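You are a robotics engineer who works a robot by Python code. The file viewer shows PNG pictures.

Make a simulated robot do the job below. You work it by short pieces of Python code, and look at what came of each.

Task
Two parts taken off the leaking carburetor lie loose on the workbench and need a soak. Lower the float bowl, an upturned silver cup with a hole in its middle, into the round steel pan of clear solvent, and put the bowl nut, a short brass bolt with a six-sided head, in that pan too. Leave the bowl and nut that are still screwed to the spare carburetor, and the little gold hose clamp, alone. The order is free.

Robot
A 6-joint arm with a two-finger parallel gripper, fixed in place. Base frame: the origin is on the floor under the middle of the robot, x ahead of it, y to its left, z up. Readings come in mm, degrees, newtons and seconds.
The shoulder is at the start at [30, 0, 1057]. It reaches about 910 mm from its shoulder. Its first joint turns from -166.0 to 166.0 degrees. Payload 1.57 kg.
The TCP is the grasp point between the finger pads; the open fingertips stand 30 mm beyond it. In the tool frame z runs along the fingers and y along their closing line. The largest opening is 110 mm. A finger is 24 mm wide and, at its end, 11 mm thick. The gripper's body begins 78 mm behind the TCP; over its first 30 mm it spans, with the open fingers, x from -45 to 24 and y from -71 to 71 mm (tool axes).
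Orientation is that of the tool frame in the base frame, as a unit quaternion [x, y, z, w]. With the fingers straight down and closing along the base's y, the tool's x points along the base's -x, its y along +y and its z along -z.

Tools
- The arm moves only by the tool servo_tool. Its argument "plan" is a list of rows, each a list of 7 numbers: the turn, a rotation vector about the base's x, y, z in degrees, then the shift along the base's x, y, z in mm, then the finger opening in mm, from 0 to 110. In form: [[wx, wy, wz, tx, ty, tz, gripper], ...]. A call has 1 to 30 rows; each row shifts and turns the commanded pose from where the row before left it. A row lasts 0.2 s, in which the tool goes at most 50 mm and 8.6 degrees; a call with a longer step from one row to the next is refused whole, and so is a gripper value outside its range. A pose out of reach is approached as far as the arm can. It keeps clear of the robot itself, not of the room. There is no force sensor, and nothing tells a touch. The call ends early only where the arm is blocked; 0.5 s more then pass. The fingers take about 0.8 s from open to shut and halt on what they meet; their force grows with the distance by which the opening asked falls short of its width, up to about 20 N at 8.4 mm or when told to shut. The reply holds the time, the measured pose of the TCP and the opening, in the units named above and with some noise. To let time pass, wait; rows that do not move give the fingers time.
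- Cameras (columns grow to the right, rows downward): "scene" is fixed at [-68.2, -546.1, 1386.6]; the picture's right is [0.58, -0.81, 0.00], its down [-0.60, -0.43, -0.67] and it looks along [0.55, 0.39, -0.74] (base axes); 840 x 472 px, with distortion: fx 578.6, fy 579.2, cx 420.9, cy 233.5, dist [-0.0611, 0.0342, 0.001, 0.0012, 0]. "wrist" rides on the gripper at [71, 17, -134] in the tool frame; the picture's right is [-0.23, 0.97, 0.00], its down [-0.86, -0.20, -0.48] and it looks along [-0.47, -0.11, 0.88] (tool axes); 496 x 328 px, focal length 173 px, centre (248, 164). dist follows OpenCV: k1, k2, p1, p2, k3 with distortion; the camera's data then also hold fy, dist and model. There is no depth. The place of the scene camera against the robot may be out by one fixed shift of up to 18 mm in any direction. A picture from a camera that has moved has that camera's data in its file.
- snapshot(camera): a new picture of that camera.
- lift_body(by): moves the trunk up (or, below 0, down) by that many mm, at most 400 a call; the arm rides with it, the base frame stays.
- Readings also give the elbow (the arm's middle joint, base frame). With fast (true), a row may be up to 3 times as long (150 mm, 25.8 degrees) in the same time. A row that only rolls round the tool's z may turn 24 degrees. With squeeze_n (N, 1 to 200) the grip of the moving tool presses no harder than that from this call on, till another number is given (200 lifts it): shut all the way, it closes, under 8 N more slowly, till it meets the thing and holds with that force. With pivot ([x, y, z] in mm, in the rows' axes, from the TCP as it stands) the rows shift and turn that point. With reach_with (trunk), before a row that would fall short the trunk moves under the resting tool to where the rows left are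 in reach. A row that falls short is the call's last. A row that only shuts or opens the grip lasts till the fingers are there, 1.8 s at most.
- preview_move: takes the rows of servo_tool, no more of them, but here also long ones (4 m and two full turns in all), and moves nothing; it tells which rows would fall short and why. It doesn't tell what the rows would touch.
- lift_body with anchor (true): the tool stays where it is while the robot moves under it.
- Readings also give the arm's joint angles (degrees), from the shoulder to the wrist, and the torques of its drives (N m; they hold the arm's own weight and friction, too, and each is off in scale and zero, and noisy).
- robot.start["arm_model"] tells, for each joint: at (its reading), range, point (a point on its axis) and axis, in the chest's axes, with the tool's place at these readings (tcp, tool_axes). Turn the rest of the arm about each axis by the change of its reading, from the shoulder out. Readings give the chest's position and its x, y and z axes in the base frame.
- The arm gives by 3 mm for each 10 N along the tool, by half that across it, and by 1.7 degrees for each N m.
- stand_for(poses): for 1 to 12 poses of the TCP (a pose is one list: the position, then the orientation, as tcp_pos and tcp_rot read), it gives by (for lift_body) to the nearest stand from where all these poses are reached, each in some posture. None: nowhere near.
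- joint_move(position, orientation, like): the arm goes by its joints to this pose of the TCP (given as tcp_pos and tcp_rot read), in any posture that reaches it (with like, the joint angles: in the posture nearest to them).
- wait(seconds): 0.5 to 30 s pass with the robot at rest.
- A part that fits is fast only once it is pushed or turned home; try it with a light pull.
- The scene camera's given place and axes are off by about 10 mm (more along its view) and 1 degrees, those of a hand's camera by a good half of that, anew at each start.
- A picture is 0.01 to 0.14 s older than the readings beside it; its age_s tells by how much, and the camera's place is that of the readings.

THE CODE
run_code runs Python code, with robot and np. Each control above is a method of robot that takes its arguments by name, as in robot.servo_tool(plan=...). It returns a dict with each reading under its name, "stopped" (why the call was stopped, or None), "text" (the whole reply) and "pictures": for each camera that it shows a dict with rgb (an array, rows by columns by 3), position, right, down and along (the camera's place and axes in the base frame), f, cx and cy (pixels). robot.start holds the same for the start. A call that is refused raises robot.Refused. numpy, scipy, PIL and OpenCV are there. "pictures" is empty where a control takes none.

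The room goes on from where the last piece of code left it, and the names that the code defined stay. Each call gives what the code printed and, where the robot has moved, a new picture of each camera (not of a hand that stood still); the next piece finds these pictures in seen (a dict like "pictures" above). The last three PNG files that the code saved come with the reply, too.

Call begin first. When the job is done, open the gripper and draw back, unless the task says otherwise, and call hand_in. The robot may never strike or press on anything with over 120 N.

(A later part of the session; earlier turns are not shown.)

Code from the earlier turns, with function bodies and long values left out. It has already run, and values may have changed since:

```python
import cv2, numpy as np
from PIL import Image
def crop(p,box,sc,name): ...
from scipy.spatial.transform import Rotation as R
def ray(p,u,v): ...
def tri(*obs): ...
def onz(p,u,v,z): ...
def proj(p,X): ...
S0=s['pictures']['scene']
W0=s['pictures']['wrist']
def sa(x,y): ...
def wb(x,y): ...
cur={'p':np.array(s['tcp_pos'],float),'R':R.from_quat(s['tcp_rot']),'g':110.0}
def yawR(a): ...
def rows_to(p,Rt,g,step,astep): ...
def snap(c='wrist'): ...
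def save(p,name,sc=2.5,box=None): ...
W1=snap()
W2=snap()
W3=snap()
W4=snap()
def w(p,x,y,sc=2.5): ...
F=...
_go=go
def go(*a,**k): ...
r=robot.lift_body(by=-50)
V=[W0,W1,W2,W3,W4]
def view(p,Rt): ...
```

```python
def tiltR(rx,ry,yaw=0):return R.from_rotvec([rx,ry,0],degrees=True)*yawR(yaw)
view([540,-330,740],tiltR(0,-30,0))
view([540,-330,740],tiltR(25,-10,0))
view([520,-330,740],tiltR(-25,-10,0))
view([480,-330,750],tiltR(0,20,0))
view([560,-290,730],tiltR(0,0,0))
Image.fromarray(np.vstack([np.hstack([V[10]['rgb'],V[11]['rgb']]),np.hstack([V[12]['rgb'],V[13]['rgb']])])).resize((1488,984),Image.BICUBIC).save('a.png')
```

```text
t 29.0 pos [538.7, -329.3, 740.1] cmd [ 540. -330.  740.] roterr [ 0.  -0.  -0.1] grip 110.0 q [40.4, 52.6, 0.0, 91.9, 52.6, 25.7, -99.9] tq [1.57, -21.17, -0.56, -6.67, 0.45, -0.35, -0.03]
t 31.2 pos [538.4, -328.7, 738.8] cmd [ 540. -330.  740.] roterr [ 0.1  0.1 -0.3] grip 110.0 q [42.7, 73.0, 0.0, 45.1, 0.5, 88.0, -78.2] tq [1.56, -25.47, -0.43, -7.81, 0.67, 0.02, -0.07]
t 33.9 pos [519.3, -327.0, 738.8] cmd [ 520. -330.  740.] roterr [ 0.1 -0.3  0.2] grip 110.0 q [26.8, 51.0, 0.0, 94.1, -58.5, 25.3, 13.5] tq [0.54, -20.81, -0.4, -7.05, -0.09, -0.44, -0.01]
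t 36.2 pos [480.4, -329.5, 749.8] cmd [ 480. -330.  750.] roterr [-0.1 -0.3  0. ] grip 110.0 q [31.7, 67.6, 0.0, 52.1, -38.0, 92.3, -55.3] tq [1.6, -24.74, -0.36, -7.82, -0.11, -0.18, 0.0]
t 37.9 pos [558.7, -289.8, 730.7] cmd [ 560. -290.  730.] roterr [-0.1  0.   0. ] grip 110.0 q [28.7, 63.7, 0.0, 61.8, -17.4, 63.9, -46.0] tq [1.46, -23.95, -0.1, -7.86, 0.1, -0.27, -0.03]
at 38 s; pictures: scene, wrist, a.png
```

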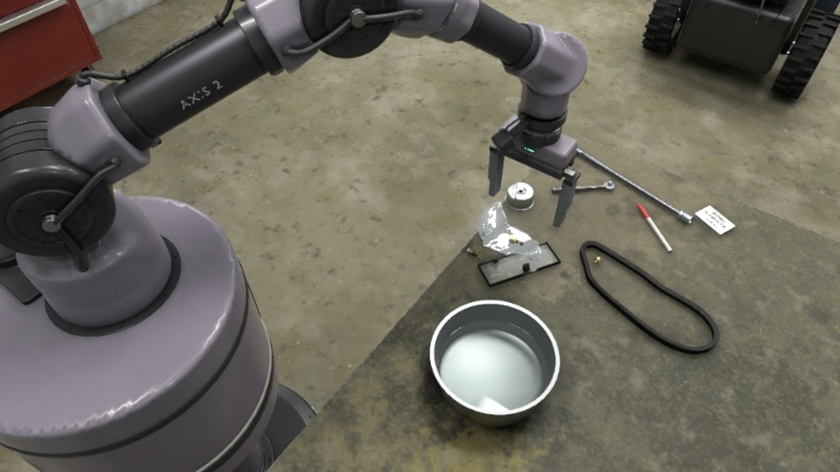

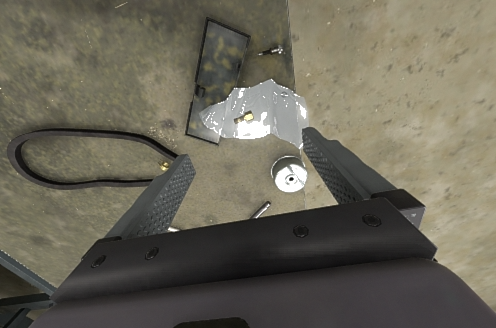

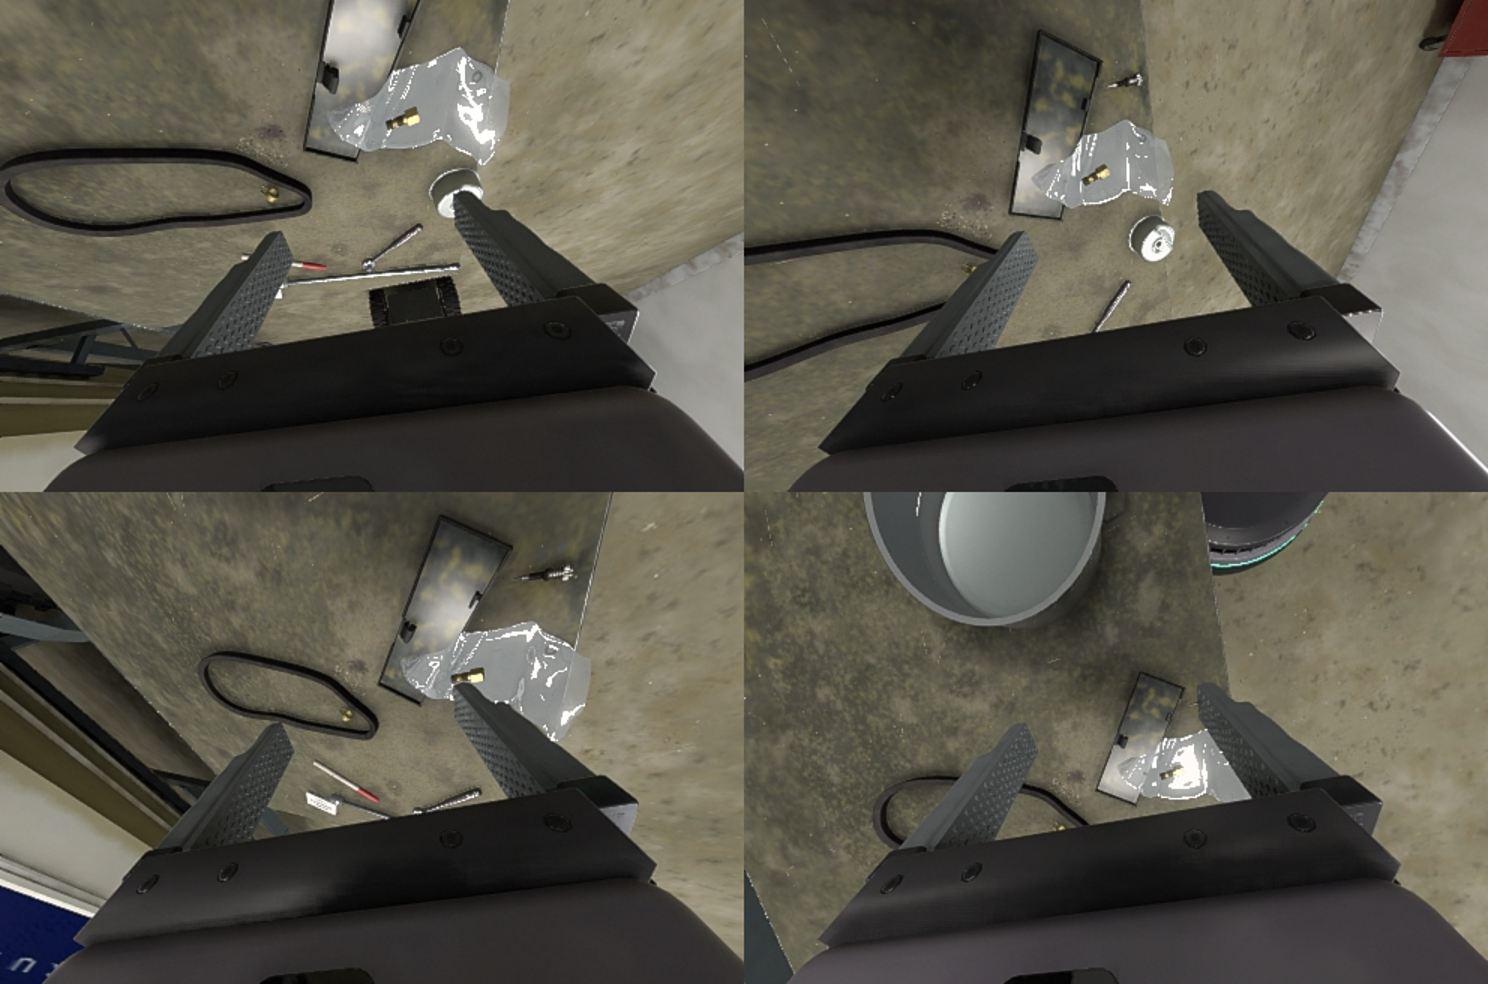

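```python
from scipy.optimize import least_squares
gm=np.full((328,496),255,np.uint8)
cv2.fillPoly(gm,[np.array([(0,328),(45,295),(85,238),(130,200),(152,172),(180,150),(192,150),(200,172),(175,228),(330,200),(298,150),(298,123),(318,123),(345,136),(400,185),(428,200),(440,255),(496,295),(496,328)])],0)
def corr(p,c):
    M=np.array([p['right'],p['down'],p['along']],float).T
    U,_,Vt=np.linalg.svd(M);M=U@Vt
    M2=M@R.from_rotvec(c[:3],degrees=True).as_matrix()
    q=dict(p);q['position']=np.array(p['position'])+M@c[3:6];q['right'],q['down'],q['along']=M2.T
    if len(c)>6:q['f']=p['f']*(1+c[6]/100)
    return q
def projN(p,X):
    q=X-p['position'];z=q@p['along'];z=np.where(z<1,1e-3,z)
    return np.stack([p['cx']+p['f']*(q@p['right'])/z,p['cy']+p['f']*(q@p['down'])/z],-1)
X0,X1,Y0,Y1=150,780,-720,-190
def ortho(p,z,res=1.0,box=None):
    x0,x1,y0,y1=box or (X0,X1,Y0,Y1)
    xs,ys=np.meshgrid(np.arange(x0,x1,res),np.arange(y0,y1,res))
    uv=projN(p,np.stack([xs,ys,np.full(xs.shape,z)],-1)).astype(np.float32)
    return cv2.remap(p['rgb'],uv[...,0],uv[...,1],cv2.INTER_CUBIC),cv2.remap(gm,uv[...,0],uv[...,1],cv2.INTER_NEAREST)
def hp(im):
    g=im.astype(np.float32).mean(2);return cv2.GaussianBlur(g,(0,0),1.5)-cv2.GaussianBlur(g,(0,0),8)
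def matches(c,z,sr=12):
    Vc=[corr(p,c) for p in V];O=[ortho(p,z) for p in Vc];H=[hp(o[0]) for o in O]
    # exclude objects: bright / dark regions
    Ms=[]
    for im,m in O:
        g=im.mean(2);bad=((g>150)|(g<42)|(m==0)).astype(np.uint8)
        bad=cv2.morphologyEx(bad,cv2.MORPH_OPEN,np.ones((2,2),np.uint8));Ms.append(cv2.dilate(bad,np.ones((7,7),np.uint8))==0)
    out=[];h=18
    for y in range(h+sr,Y1-Y0-h-sr,20):
      for x in range(h+sr,X1-X0-h-sr,20):
        Xw=np.array([X0+x,Y0+y,z])
        if np.hypot(Xw[0]-275,Xw[1]+385)<150 or Xw[1]>-265:continue
        ok=[i for i in range(len(V)) if Ms[i][y-h:y+h+1,x-h:x+h+1].all()]
        if len(ok)<3:continue
        ok.sort(key=lambda i:np.linalg.norm(Vc[i]['position']-Xw));i=ok[0]
        T=H[i][y-h:y+h+1,x-h:x+h+1];tr=[(i,projN(Vc[i],Xw))]
        for j in ok[1:]:
            C=cv2.matchTemplate(H[j][y-h-sr:y+h+sr+1,x-h-sr:x+h+sr+1],T,cv2.TM_CCOEFF_NORMED)
            _,mx,_,(a,b)=cv2.minMaxLoc(C)
            if mx<.75 or a in(0,2*sr) or b in(0,2*sr):continue
            da=(C[b,a-1]-C[b,a+1])/(2*(C[b,a-1]-2*mx+C[b,a+1]));db=(C[b-1,a]-C[b+1,a])/(2*(C[b-1,a]-2*mx+C[b+1,a]))
            tr.append((j,projN(Vc[j],Xw+[a+da-sr,b+db-sr,0])))
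        if len(tr)>=3:out.append(tr)
    return out
def solve(tr,x0,usef=False):
    I=np.array([i for t in tr for i,_ in t]);UV=np.array([u for t in tr for _,u in t]);T=np.array([k for k,t in enumerate(tr) for _ in t])
    def res(x):
        c=np.r_[x[:6],x[7] if usef else 0];Vc=[corr(p,c) for p in V];P=np.zeros((len(I),2));W=np.zeros(len(I))
        for i,p in enumerate(Vc):
            m=I==i;d=np.outer((UV[m,0]-p['cx'])/p['f'],p['right'])+np.outer((UV[m,1]-p['cy'])/p['f'],p['down'])+p['along']
            t=(x[6]-p['position'][2])/d[:,2];P[m]=(p['position']+d*t[:,None])[:,:2]
        mean=np.stack([np.bincount(T,P[:,k])/np.bincount(T) for k in(0,1)],1)
        return (P-mean[T]).ravel()
    o=least_squares(res,x0,loss='soft_l1',f_scale=.7)
    e=o.fun.reshape(-1,2)
    print(o.x.round(2),'n',len(I),'med',np.median(np.linalg.norm(e,axis=1)).round(2),[(int((I==i).sum()),e[I==i].mean(0).round(1).tolist()) for i in range(len(V)) if (I==i).any()])
    return o.x
x=np.r_[np.zeros(6),628.,0]
for it in range(3):
    tr=matches(x[:6],x[6],12 if it==0 else 6);x=solve(tr,x)
xf=solve(tr,x,True)
```

```text
[-5.6000e-01 -5.0000e-02 -2.8000e-01  2.9800e+00 -4.8900e+00  8.9100e+00
  6.1849e+02  0.0000e+00] n 1583 med 0.63 [(178, [-0.6, 0.4]), (204, [-0.3, -0.5]), (153, [0.3, 0.0]), (126, [0.5, -0.4]), (107, [-0.4, 0.3]), (72, [-0.8, -0.9]), (45, [0.4, 0.3]), (124, [0.3, 0.1]), (61, [0.1, -0.3]), (50, [-0.0, -0.3]), (66, [0.1, 1.1]), (37, [0.3, 0.1]), (143, [0.4, 0.0]), (135, [-0.0, 1.0]), (82, [0.4, -1.3])]
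[-5.7000e-01 -4.0000e-02 -3.1000e-01  3.0200e+00 -4.9500e+00  8.9200e+00
  6.1846e+02  0.0000e+00] n 1658 med 0.62 [(189, [-0.5, 0.3]), (214, [-0.2, -0.5]), (153, [0.2, 0.0]), (139, [0.5, -0.4]), (108, [-0.4, 0.3]), (76, [-0.8, -0.9]), (45, [0.4, 0.2]), (127, [0.3, 0.1]), (67, [0.1, -0.3]), (53, [-0.0, -0.4]), (80, [0.0, 1.2]), (41, [0.3, 0.1]), (146, [0.4, -0.0]), (135, [-0.0, 1.1]), (85, [0.4, -1.3])]
[-5.7000e-01 -4.0000e-02 -3.1000e-01  3.0200e+00 -4.9600e+00  8.9000e+00
  6.1846e+02  0.0000e+00] n 1660 med 0.62 [(188, [-0.5, 0.3]), (214, [-0.2, -0.5]), (152, [0.2, 0.0]), (139, [0.5, -0.4]), (108, [-0.4, 0.3]), (79, [-0.8, -0.9]), (45, [0.4, 0.2]), (127, [0.3, 0.1]), (67, [0.1, -0.3]), (53, [-0.0, -0.4]), (81, [-0.0, 1.2]), (41, [0.3, 0.1]), (146, [0.3, -0.0]), (135, [-0.0, 1.1]), (85, [0.4, -1.3])]
[-5.7000e-01 -8.0000e-02 -3.1000e-01  3.2300e+00 -4.9100e+00  8.1400e+00
  6.1852e+02  3.1000e-01] n 1660 med 0.6 [(188, [-0.4, 0.5]), (214, [-0.1, -0.5]), (152, [0.1, -0.0]), (139, [0.5, -0.4]), (108, [-0.4, 0.3]), (79, [-0.8, -0.9]), (45, [0.4, 0.2]), (127, [0.2, 0.1]), (67, [0.1, -0.3]), (53, [-0.0, -0.4]), (81, [0.0, 1.2]), (41, [0.2, 0.1]), (146, [0.3, -0.0]), (135, [-0.1, 1.1]), (85, [0.4, -1.4])]
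at 38 s; pictures: none, as the robot has not moved
```

```python
CAL=x[:6].copy();ZB=618.5
def C(p):return corr(p,CAL)
rr=robot.snapshot(camera='wrist');P=rr['pictures']['wrist'];print(rr['tcp_pos'],rr['tcp_rot'],rr['grip_width'])
tp=np.array(rr['tcp_pos']);Rt=R.from_quat(rr['tcp_rot'])
sc=6;box=(150,100,350,220)
im=np.array(Image.fromarray(P['rgb']).crop(box).resize((1200,720),Image.BICUBIC))
im=np.clip(im.astype(float)*1.5,0,255).astype(np.uint8)
for cam,col in((P,(255,0,0)),(C(P),(0,255,0))):
  for sy in(-1,1):
    for xx in(-12,0,12):
      for zz in (30,0):
        uv=projN(cam,tp+Rt.apply([xx,55*sy,zz]));cv2.circle(im,(int((uv[0]+.5-box[0])*sc),int((uv[1]+.5-box[1])*sc)),3,col,-1)
Image.fromarray(im).save('a.png')
for k,v in F.items():print(k,tri(*[(C(p),a,b) for p,a,b in v]))
box=(470,680,-380,-190)
ims=[ortho(C(V[i]),ZB+6,.4,box)[0] for i in(4,6,10,14)]
Image.fromarray(np.vstack([np.hstack(ims[:2]),np.hstack(ims[2:])])).save('b.png')
```

```text
Traceback (most recent call last):
  File "code10", line 4, in <module>
    rr=robot.snapshot(camera='wrist');P=rr['pictures']['wrist'];print(rr['tcp_pos'],rr['tcp_rot'],rr['grip_width'])
                                                                      ~~^^^^^^^^^^^
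KeyError: 'tcp_pos'
at 38 s; pictures: none, as the robot has not moved
```

```python
rr=robot.wait(seconds=0.5);P=snap();print(rr['tcp_pos'],rr['tcp_rot'],rr['grip_width'])
tp=np.array(rr['tcp_pos']);Rt=R.from_quat(rr['tcp_rot'])
sc=6;box=(150,100,350,220)
im=np.array(Image.fromarray(P['rgb']).crop(box).resize((1200,720),Image.BICUBIC))
im=np.clip(im.astype(float)*1.5,0,255).astype(np.uint8)
for cam,col in((P,(255,0,0)),(C(P),(0,255,0))):
  for sy in(-1,1):
    for xx in(-12,0,12):
      for zz in (30,0):
        uv=projN(cam,tp+Rt.apply([xx,55*sy,zz]));cv2.circle(im,(int((uv[0]+.5-box[0])*sc),int((uv[1]+.5-box[1])*sc)),3,col,-1)
Image.fromarray(im).save('a.png')
for k,v in F.items():print(k,tri(*[(C(p),a,b) for p,a,b in v]))
box=(470,680,-380,-190)
ims=[ortho(C(V[i]),ZB+6,.4,box)[0] for i in(4,6,10,14)]
Image.fromarray(np.vstack([np.hstack(ims[:2]),np.hstack(ims[2:])])).save('b.png')
```

```text
[558.6, -289.7, 730.7] [0.0, 1.0, -0.001, 0.002] 110.0
clamp (array([ 586.9, -423.8,  626.2]), [0.8, 0.5, 0.3, 0.9, 0.2])
nuthead (array([ 541.8, -283.2,  626.8]), [0.5, 1.2, 0.8, 0.8, 0.7])
c3 (array([ 547.4, -372.9,  621.3]), [0.7, 0.4, 1.6, 1.1, 0.4])
c4 (array([ 571. , -334. ,  624.3]), [0.4, 1.3, 0.5, 0.9, 0.4])
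c1 (array([ 435.5, -302.7,  620.4]), [0.3, 0.5, 0.1, 0.8])
hole (array([ 640.3, -241.7,  642.2]), [0.4, 0.9, 1.3])
ratend (array([ 697.5, -282.7,  622.7]), [1.4, 1.9, 1.4, 0.4])
pentip (array([ 680.5, -518.7,  628. ]), [0.8, 0.9, 1.6])
at 39 s; pictures: scene, wrist, a.png, b.png
```

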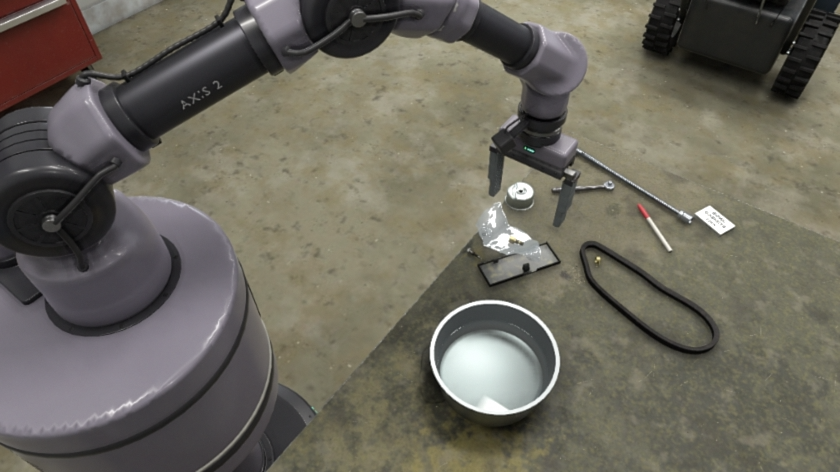

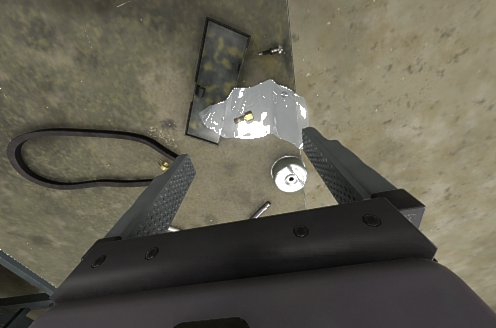

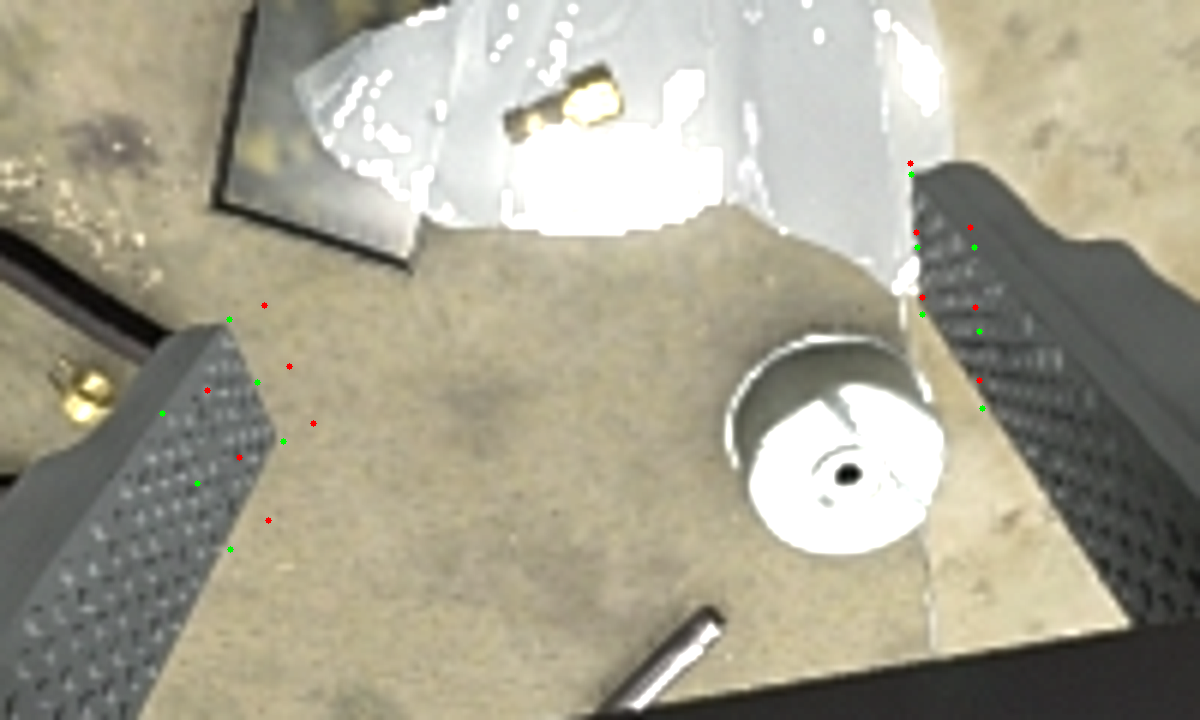

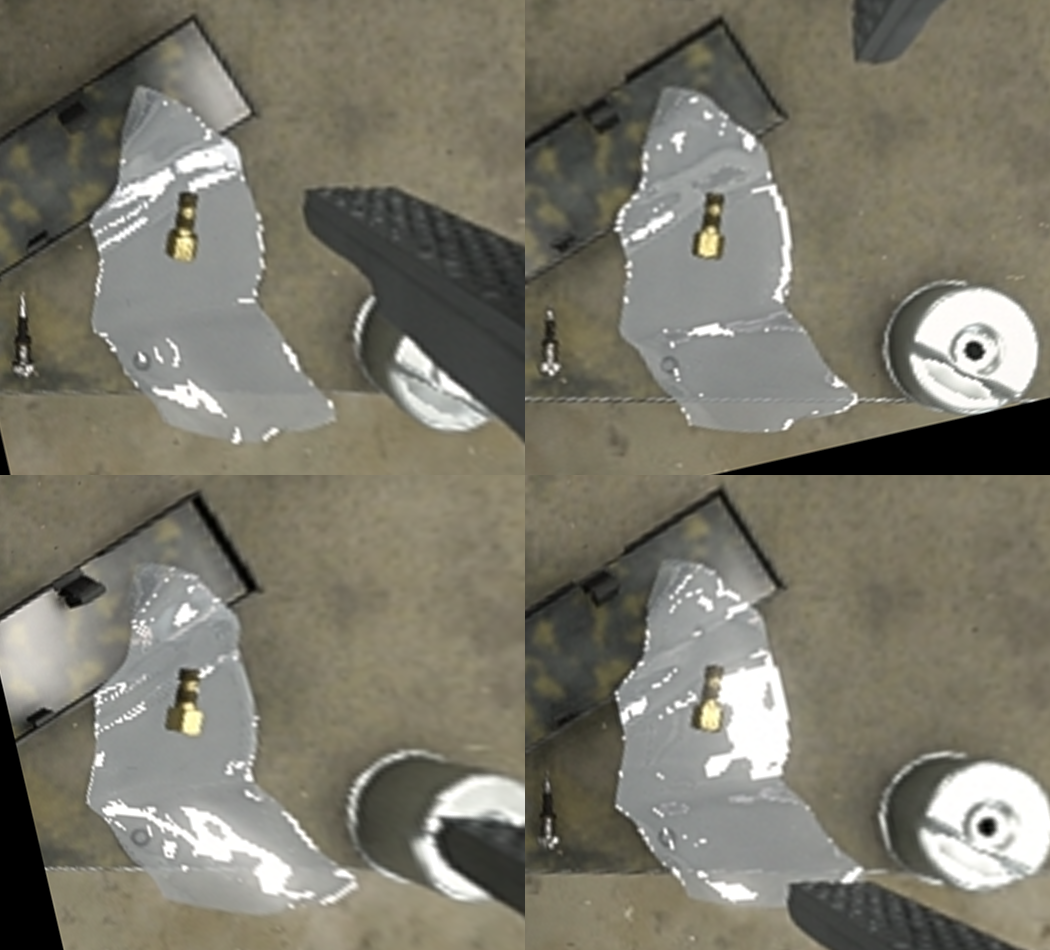

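```python
save(W2,'a.png',9,(205,40,315,150))
save(V[13],'b.png',6,(60,0,260,110))
save(V[6],'c.png',12,(290,0,370,70))
```

```text
at 39 s; pictures: a.png, b.png, c.png
```

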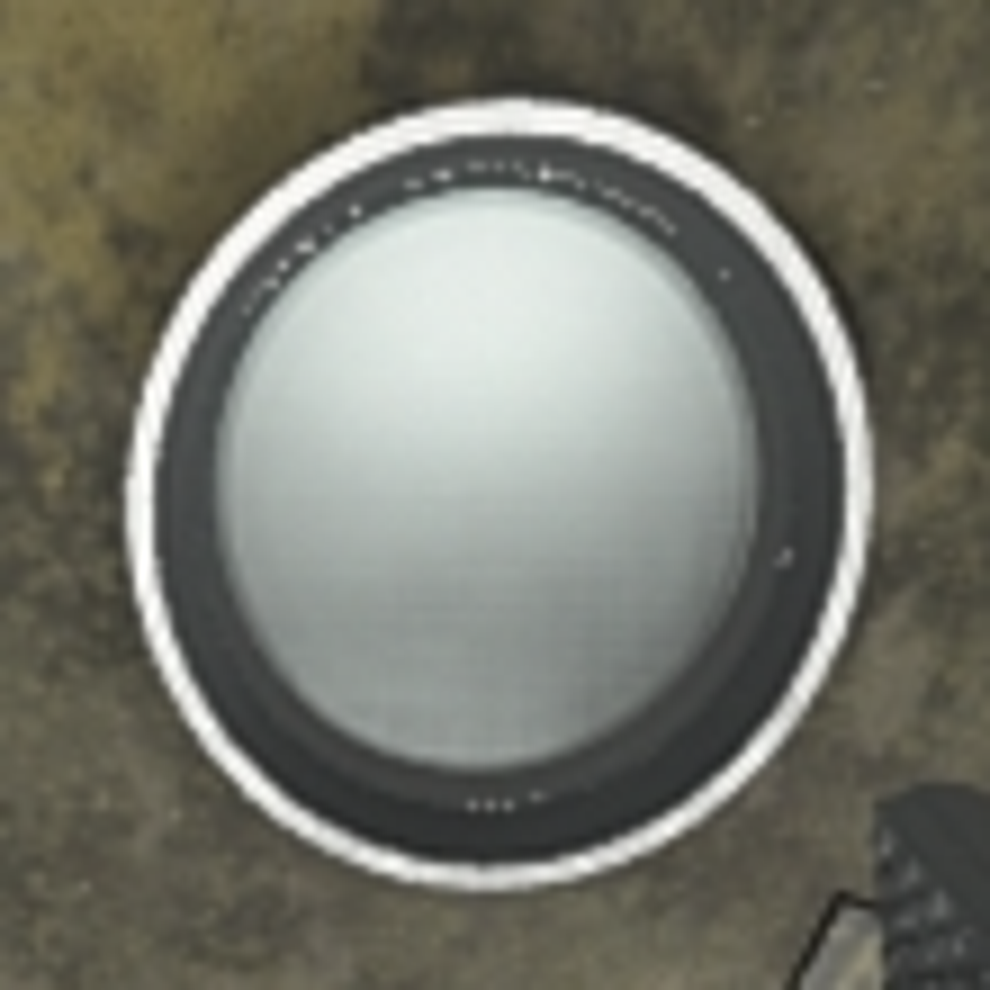

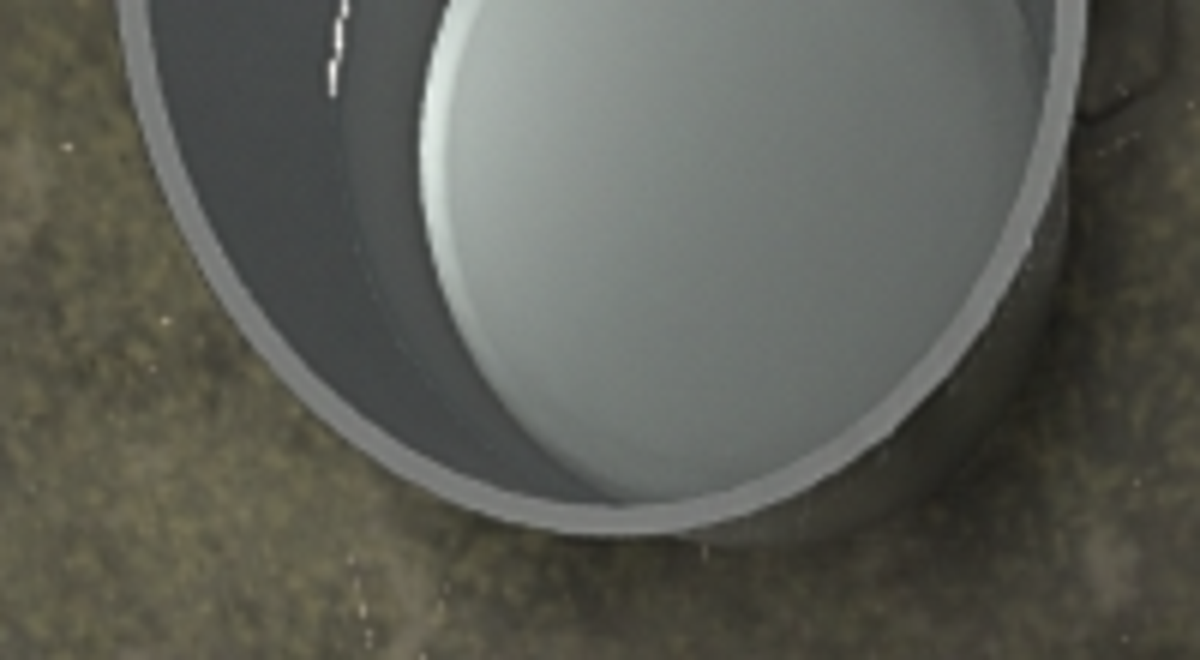

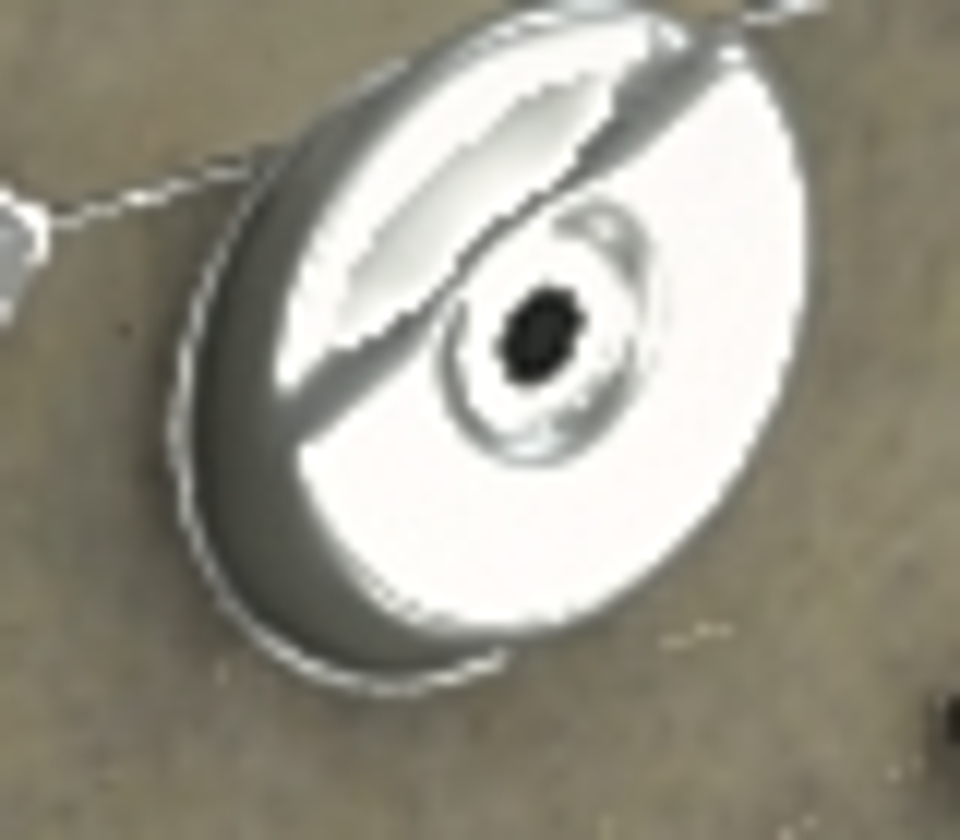

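```python
def pts(p,box,sc,L):return [(C(p),box[0]+a/sc-.5,box[1]+b/sc-.5) for a,b in L]
def fitc(obs,x0,z=None):
    def res(x):
        zz=x[3] if z is None else z
        out=[]
        for p,u,v in obs:
            o,d=ray(p,u,v);X=o+d*(zz-o[2])/d[2];out.append(np.hypot(X[0]-x[0],X[1]-x[1])-x[2])
        return out
    o=least_squares(res,x0);return o.x.round(1),np.abs(o.fun).max().round(1)
a=lambda L:pts(W2,(205,40),9,L);b=lambda L:pts(V[13],(60,0),6,L);c=lambda L:pts(V[6],(290,0),12,L)
print('rim in',fitc(a([(510,135),(157,510),(845,490),(490,865),(260,248),(760,238),(745,745),(247,752)])+b([(150,20),(200,200),(320,385),(480,480),(620,505),(800,460),(940,340),(1030,180),(1057,20)]),[275,-385,90,700]))
print('rim out',fitc(a([(510,98),(126,510),(875,490),(490,892)])+b([(120,20),(175,220),(300,402),(470,510),(620,537),(810,490),(965,360),(1060,190),(1087,20)]),[275,-385,90,700]))
print('floor',fitc(a([(500,187),(218,480),(758,480),(480,772)])+b([(445,5),(420,150),(440,290),(500,400),(600,490)]),[275,-385,80,620]))
print('liq',fitc(a([(500,165),(305,247),(670,228),(785,557),(490,805)])+b([(345,5),(332,90),(370,285),(420,375)]),[275,-385,80,650]))
print('bowl base',fitc(c([(400,68),(250,200),(190,330),(175,430),(210,580),(290,660),(390,690),(500,660)]),[640,-242,25,620],z=620))
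for z in(644,647,650):print('bowl top',z,fitc(c([(300,450),(370,580),(500,632),(640,590),(760,450),(807,280),(785,130)]),[640,-242,25,z],z=z))
print(tri(*c([(542,336)]),(C(V[14]),150+848/6-.5,100+474/6-.5),(C(V[5]),530/1.5-.5,180/1.5-.5),(C(V[8]),378/1.5-.5,(801-492)/1.5-.5),(C(V[11]),(1159-744)/1.5-.5,243/1.5-.5)))
d=lambda L:pts(V[14],(150,100),6,L)
print('top2',fitc(c([(300,450),(370,580),(500,632),(640,590),(760,450),(807,280),(785,130)])+d([(749,480),(780,532),(845,555),(900,538),(940,480)]),[640,-242,25,647]))
print('base2',fitc(c([(400,68),(250,200),(190,330),(175,430),(210,580),(290,660),(390,690),(500,660)])+d([(728,430),(760,367),(835,337),(895,353)]),[640,-242,25,620]))
```

```text
rim in (array([ 296. , -388.5,   83. ,  688.3]), np.float64(1.4))
rim out (array([ 296. , -388.6,   89.1,  689.1]), np.float64(1.1))
floor (array([ 295.8, -389. ,   73.8,  634.6]), np.float64(0.8))
liq (array([ 296.4, -389. ,   78.2,  653.1]), np.float64(1.0))
bowl base (array([ 641.3, -241.3,   26.3,  620. ]), np.float64(0.4))
bowl top 644 (array([ 642.4, -241.9,   22.7,  644. ]), np.float64(0.4))
bowl top 647 (array([ 641.1, -242.1,   22.4,  647. ]), np.float64(0.4))
bowl top 650 (array([ 639.8, -242.3,   22.2,  650. ]), np.float64(0.4))
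(array([ 642.3, -241.3,  640.9]), [0.6, 0.4, 0.7, 0.4, 1.1])
top2 (array([ 642.9, -242.1,   22.9,  642.7]), np.float64(1.3))
base2 (array([ 641.4, -241.6,   26.3,  620.2]), np.float64(0.7))
at 39 s; pictures: none, as the robot has not moved
```

```python
def prev(*wps):
    p0,R0=cur['p'],cur['R'];rows=[]
    for p,Rt in wps:
        rows.append([float(v) for v in list((Rt*R0.inv()).as_rotvec(degrees=True))+list(np.array(p)-p0)+[cur['g']]]);p0,R0=np.array(p,float),Rt
    print(robot.preview_move(plan=rows)['text'])
for t in(0,-5,-8):
    Rt=tiltR(0,t,0);print(t);prev(([641,-241.5,730],Rt),([641,-241.5,654],Rt),([641,-241.5,770],Rt),([320,-389,770],Rt),([320,-389,660],Rt))
```

```text
0
every row is in reach
-5
every row is in reach
-8
every row is in reach
at 39 s; pictures: scene, wrist
```

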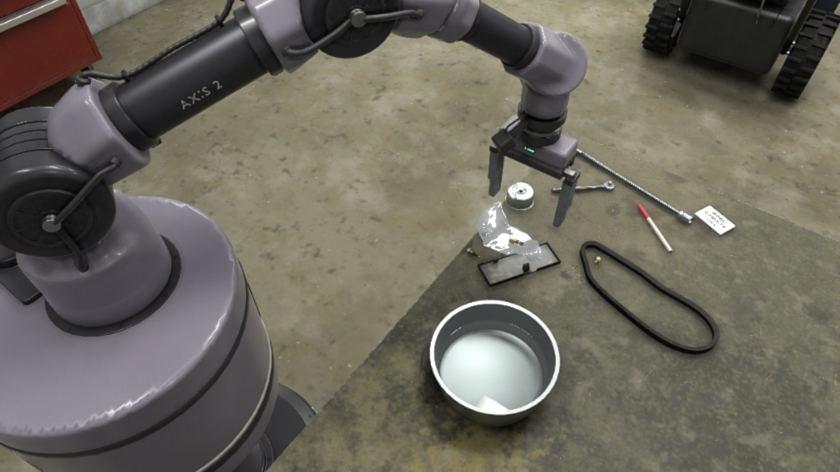

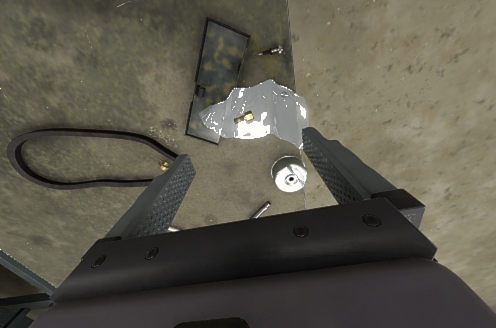

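```python
go([520,-320,790])
Pa=view([380,-389,770],yawR(0));save(Pa,'a.png',4,(80,0,380,220))
Pb=view([300,-410,760],yawR(0));save(Pb,'b.png',4,(130,10,430,230))
```

```text
t 39.9 pos [517.9, -319.2, 789.5] cmd [ 520. -320.  790.] roterr [-0.1 -0.3  0.1] grip 110.0 q [33.2, 54.1, 0.0, 69.8, -17.7, 65.4, -51.1] tq [1.17, -22.93, -0.14, -8.05, 0.13, -0.32, 0.01]
t 41.6 pos [378.3, -388.3, 769.6] cmd [ 380. -389.  770.] roterr [ 0.  -0.2  0. ] grip 110.0 q [48.1, 46.8, 0.0, 89.3, -13.2, 51.0, -61.7] tq [0.94, -20.45, -0.31, -7.69, 0.14, -0.28, 0.01]
t 43.2 pos [300.5, -408.2, 760.2] cmd [ 300. -410.  760.] roterr [ 0.  -0.3  0.1] grip 110.0 q [56.8, 43.6, 0.0, 98.2, -11.0, 44.1, -68.7] tq [0.89, -19.36, -0.26, -6.71, 0.19, -0.34, -0.06]
at 44 s; pictures: scene, wrist, a.png, b.png
```

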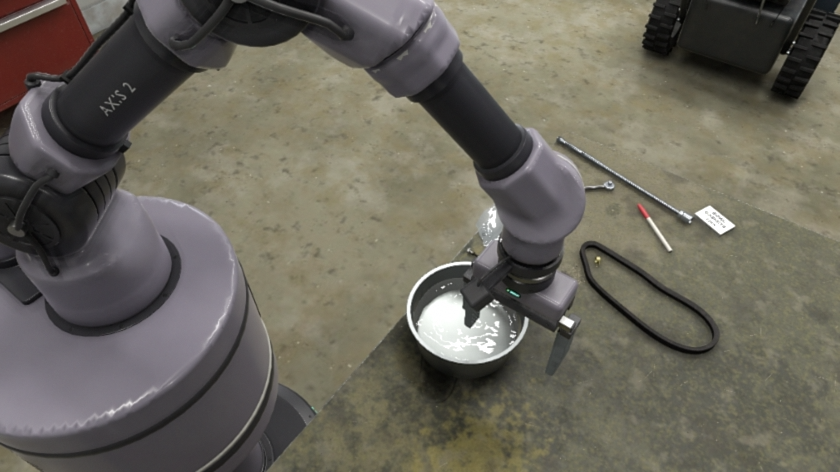

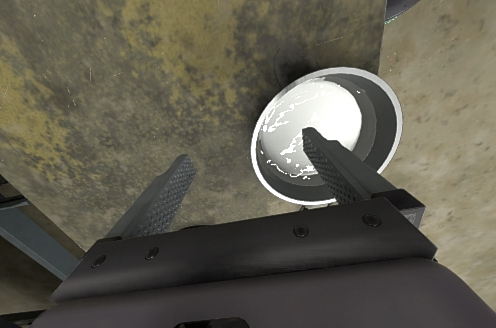

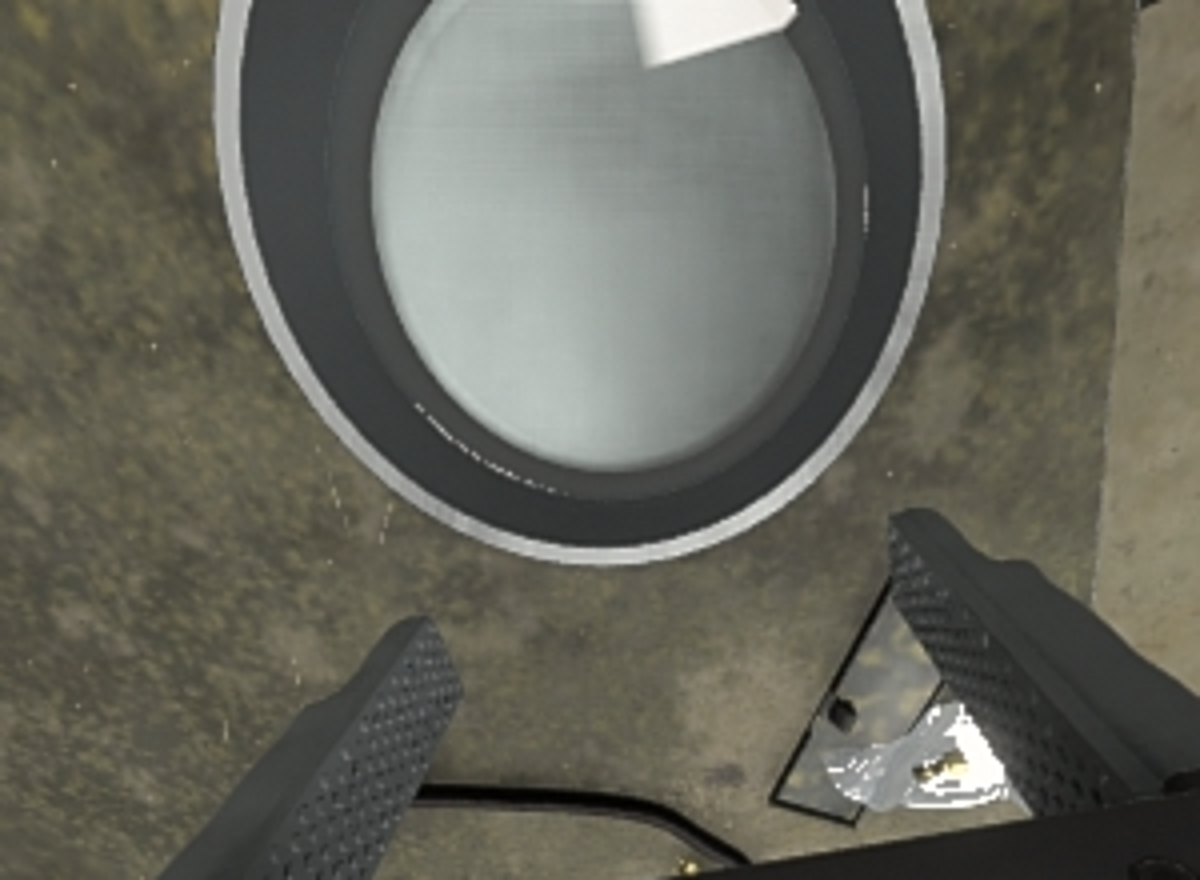

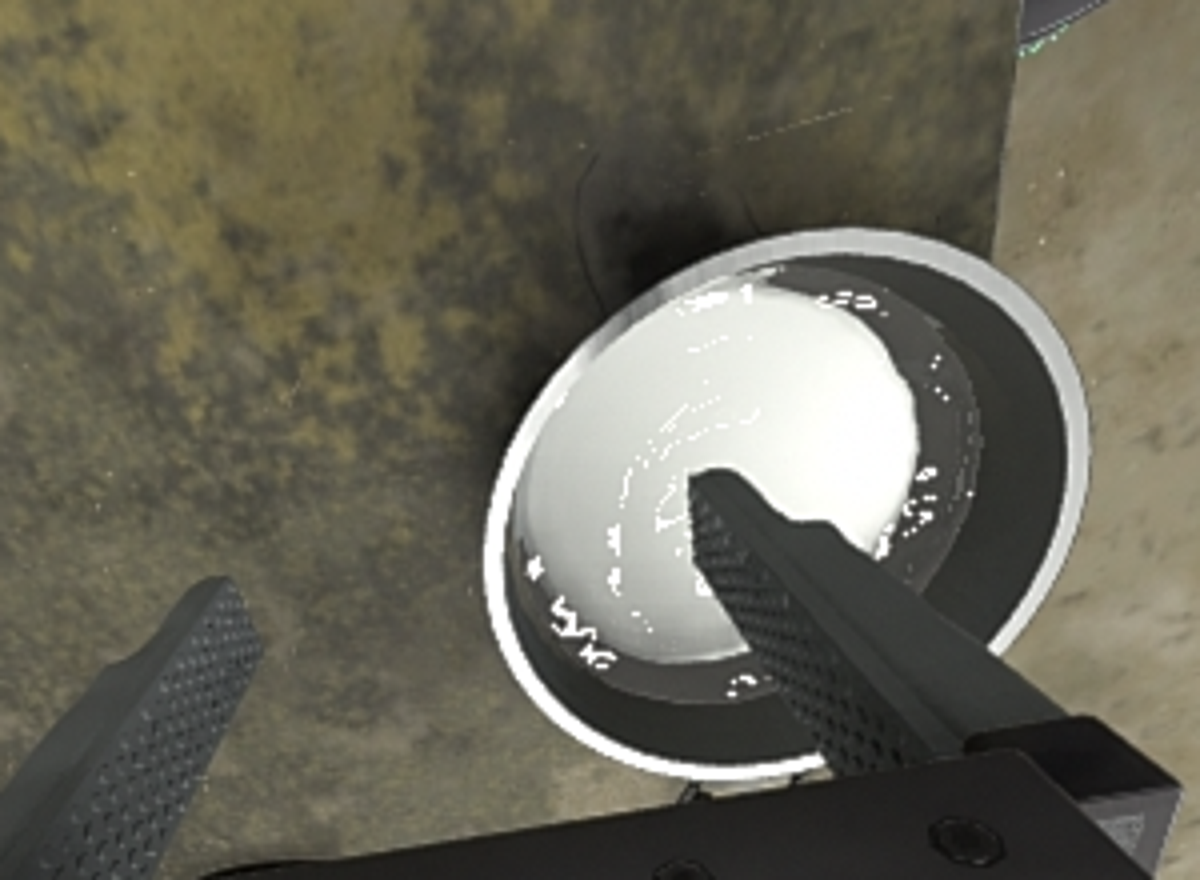

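```python
Sm=seen['scene'];Wm=seen['wrist']
r=go([300,-410,850]);robot.wait(seconds=2)
Pc=snap();Sc=snap('scene');robot.wait(seconds=2);Pd=snap();Sd=snap('scene')
save(Pd,'a.png',5,(190,30,400,210))
Image.fromarray(np.hstack([S0['rgb'][160:472,360:640],Sm['rgb'][160:472,360:640],Sd['rgb'][160:472,360:640]])).resize((1680,624),Image.BICUBIC).save('b.png')
e=lambda L:pts(Pb,(130,10),4,L)
print('rim out',fitc(e([(850,228),(1090,450),(1030,620),(700,782),(540,705),(483,560),(560,370),(700,265),(1000,272)]),[300,-330,89],z=689))
```

```text
t 49.1 pos [299.1, -406.4, 851.8] cmd [ 300. -410.  850.] roterr [-0.1 -0.2  0. ] grip 110.0 q [56.6, 33.9, 0.0, 96.5, -15.2, 57.7, -72.2] tq [1.15, -18.58, -0.31, -7.82, 0.1, -0.33, -0.09]
rim out (array([ 336.5, -319.4,   89.2]), np.float64(0.9))
at 53 s; pictures: scene, wrist, a.png, b.png
```

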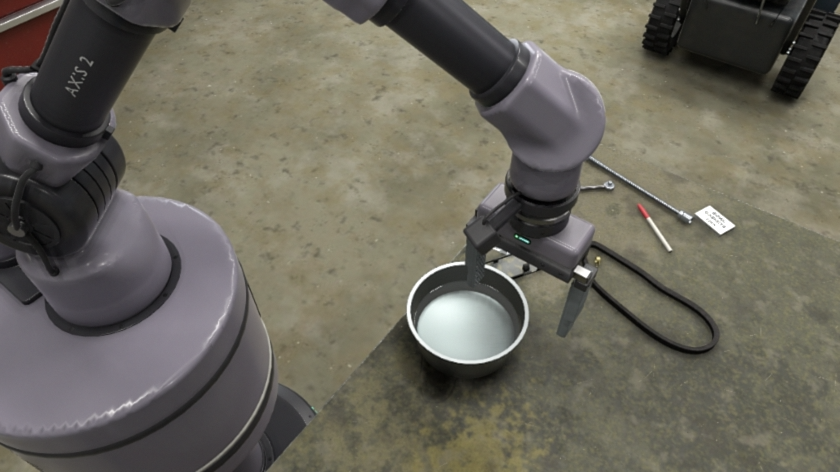

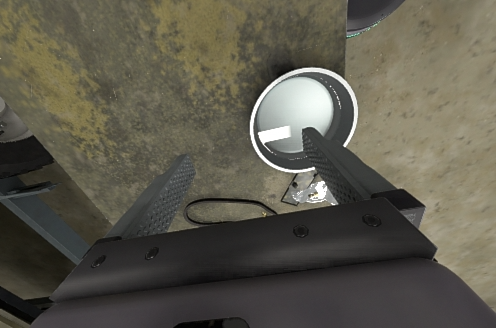

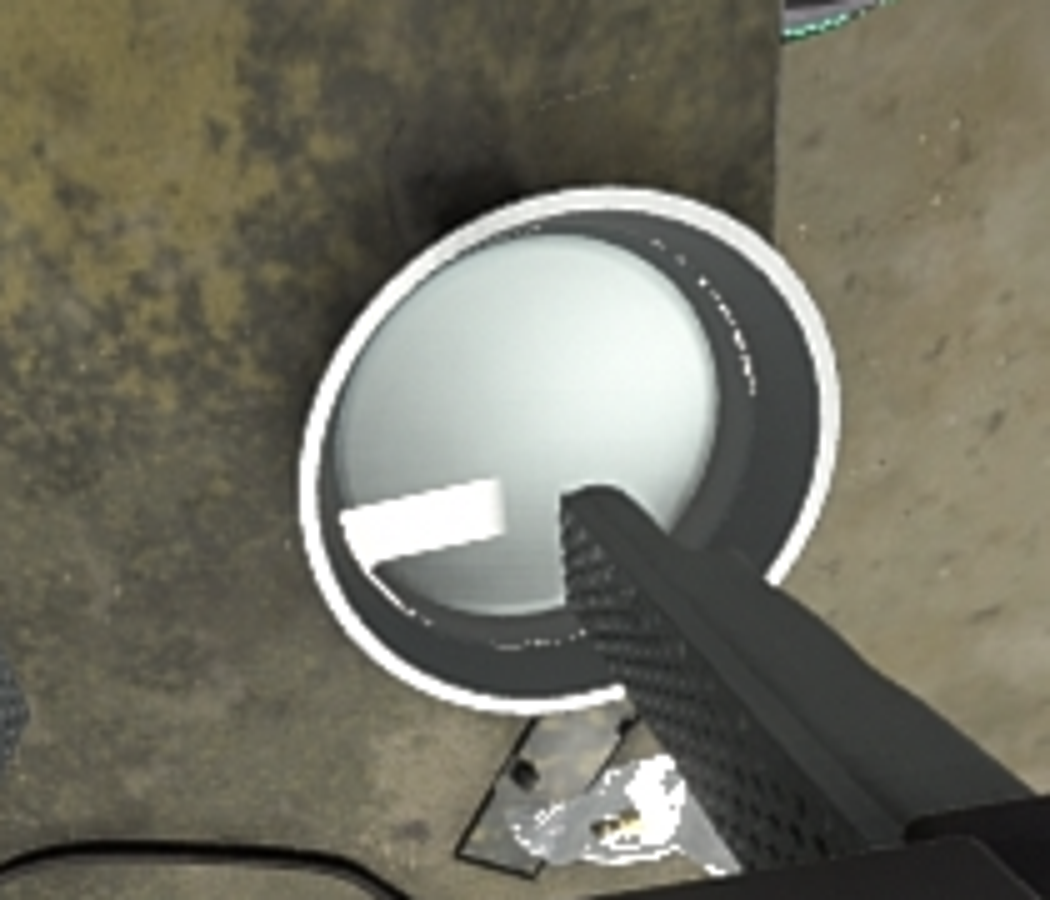

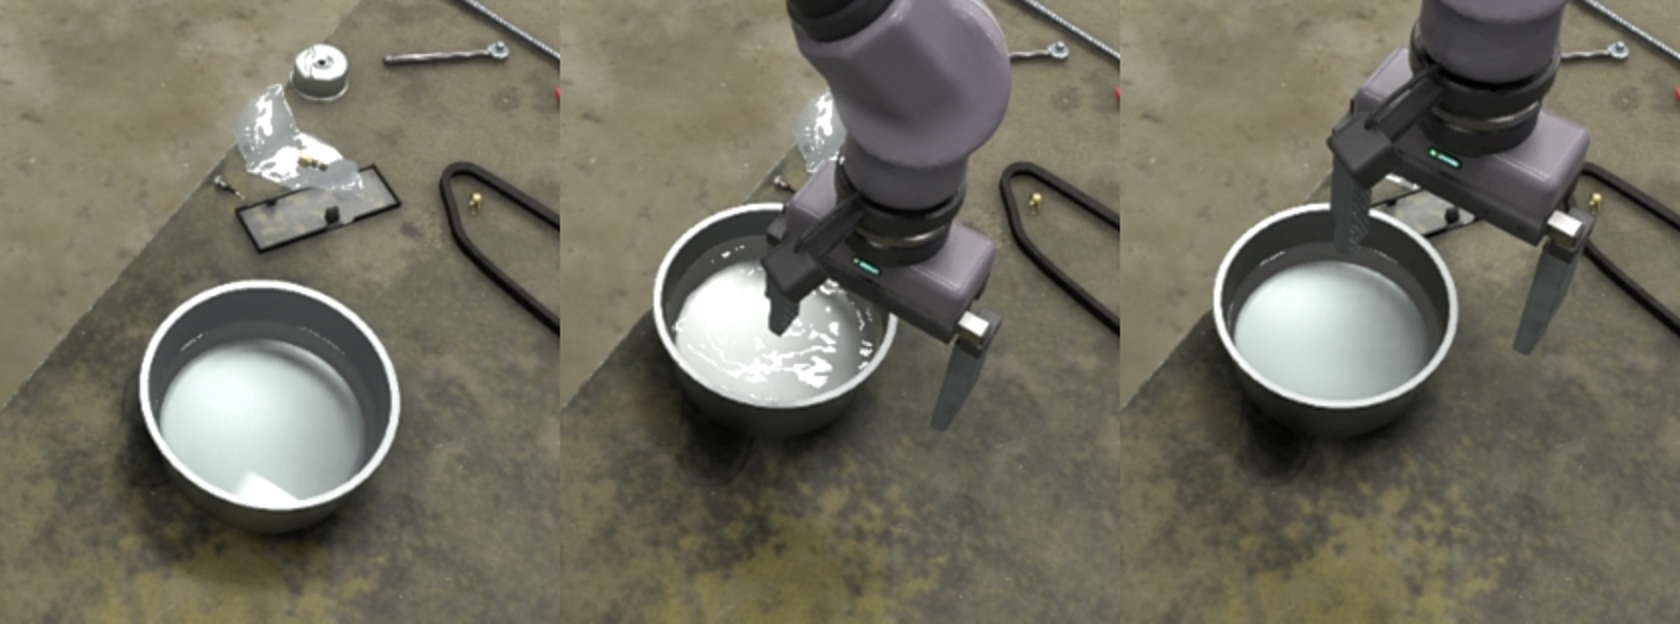

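```python
f=lambda L:pts(Pd,(190,30),5,L)
print('rim out',fitc(f([(610,185),(840,405),(790,565),(530,715),(360,650),(298,495),(370,305),(480,218),(770,250)]),[300,-330,89],z=689))
PAN=np.array([336.5,-319.4])
go([560,-290,830]);go([638,-241.5,760],g=76)
r=go([641.5,-241.5,705],step=15)
robot.wait(seconds=.5)
def overlay(P,name,circles=(),points=(),box=(170,80,330,210),sc=6):
    im=np.array(Image.fromarray(P['rgb']).crop(box).resize(((box[2]-box[0])*sc,(box[3]-box[1])*sc),Image.BICUBIC));cam=C(P)
    def dot(X,col,rad=2):
        uv=projN(cam,np.array(X,float));cv2.circle(im,(int((uv[0]+.5-box[0])*sc),int((uv[1]+.5-box[1])*sc)),rad,col,-1)
    for cx,cy,rad,z in circles:
        for t in np.arange(0,2*np.pi,np.pi/18):dot([cx+rad*np.cos(t),cy+rad*np.sin(t),z],(255,0,0))
    for X in points:dot(X,(0,0,255),3)
    Image.fromarray(im).save(name)
Pe=snap();overlay(Pe,'a.png',[(641.5,-241.5,26.3,620),(641.5,-241.5,22.5,646)],[(642,-241.4,641)])
```

```text
rim out (array([ 335.7, -320.2,   89.1]), np.float64(0.7))
t 55.6 pos [560.4, -288.5, 831.6] cmd [ 560. -290.  830.] roterr [0. 0. 0.] grip 110.0 q [28.5, 54.6, 0.0, 60.7, -21.6, 76.3, -49.9] tq [1.19, -23.42, -0.54, -8.23, 0.18, -0.31, -0.03]
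t 56.9 pos [636.3, -241.3, 758.0] cmd [ 638.  -241.5  760. ] roterr [0.  0.1 0. ] grip 76.0 q [21.6, 74.6, 0.0, 33.1, -25.1, 86.0, -46.6] tq [1.72, -26.04, -0.4, -8.25, 0.24, -0.42, -0.03]
t 58.1 pos [641.4, -240.1, 704.5] cmd [ 641.5 -241.5  705. ] roterr [0.  0.1 0. ] grip 76.0 q [21.4, 83.1, 0.0, 25.2, -24.8, 85.2, -46.1] tq [1.55, -26.42, -0.46, -8.23, 0.26, -0.37, 0.0]
at 59 s; pictures: scene, wrist, a.png
```

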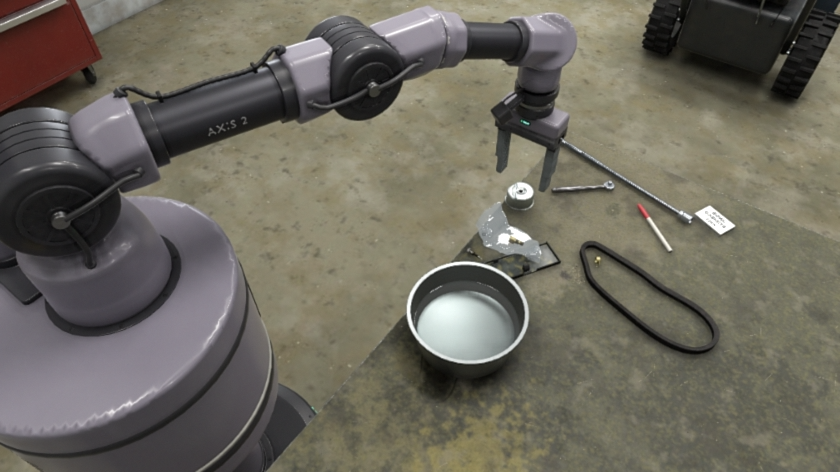

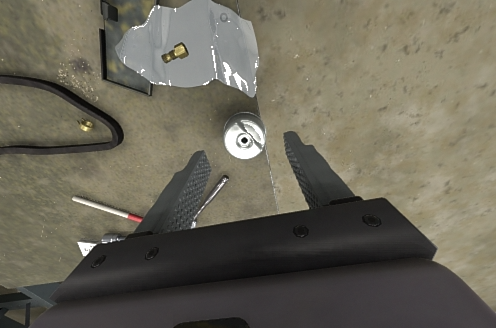

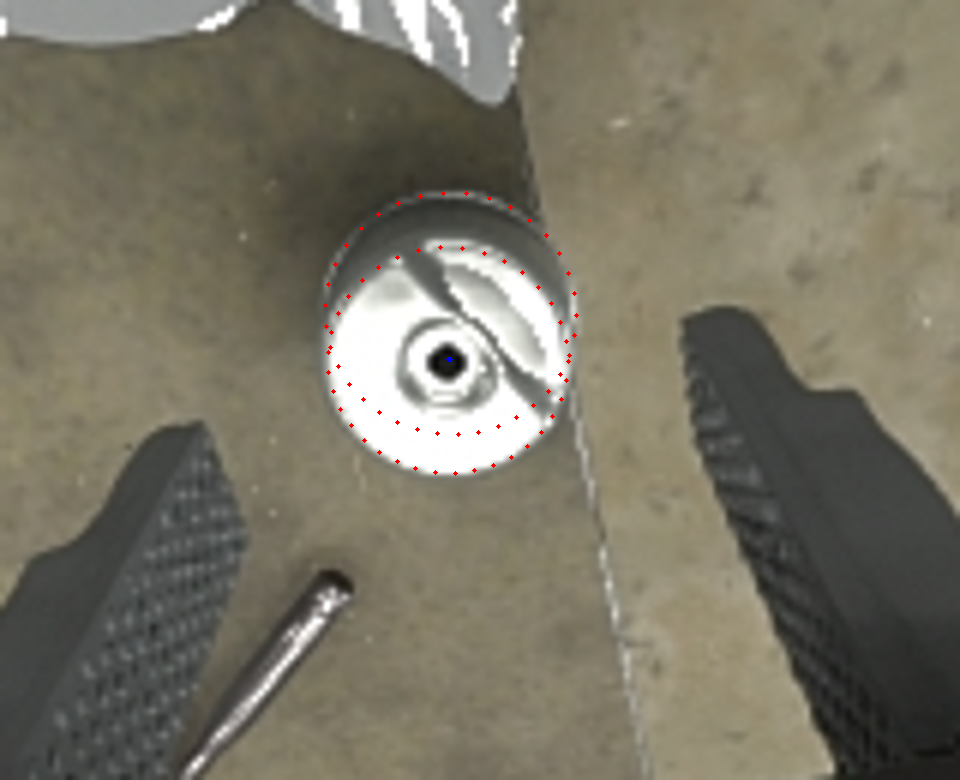

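```python
r=go([641.5,-242.5,675],step=10)
r=go([641.5,-242.5,654.5],step=6)
robot.wait(seconds=.5)
Pe=snap();overlay(Pe,'a.png',[(641.5,-241.5,26.3,620),(641.5,-241.5,22.5,646)],[(642,-241.4,641)])
```

```text
t 59.9 pos [640.4, -240.2, 673.6] cmd [ 641.5 -242.5  675. ] roterr [0. 0. 0.] grip 76.0 q [21.5, 87.7, 0.0, 21.1, -24.5, 84.5, -45.9] tq [1.33, -26.36, -0.36, -8.93, 0.27, -0.46, -0.02]
t 61.1 pos [639.9, -240.6, 654.8] cmd [ 641.5 -242.5  654.5] roterr [0. 0. 0.] grip 76.0 q [21.4, 92.7, 0.0, 14.1, -25.4, 86.9, -46.8] tq [1.07, -25.97, -0.5, -8.46, 0.22, -0.46, 0.0]
at 62 s; pictures: scene, wrist, a.png
```

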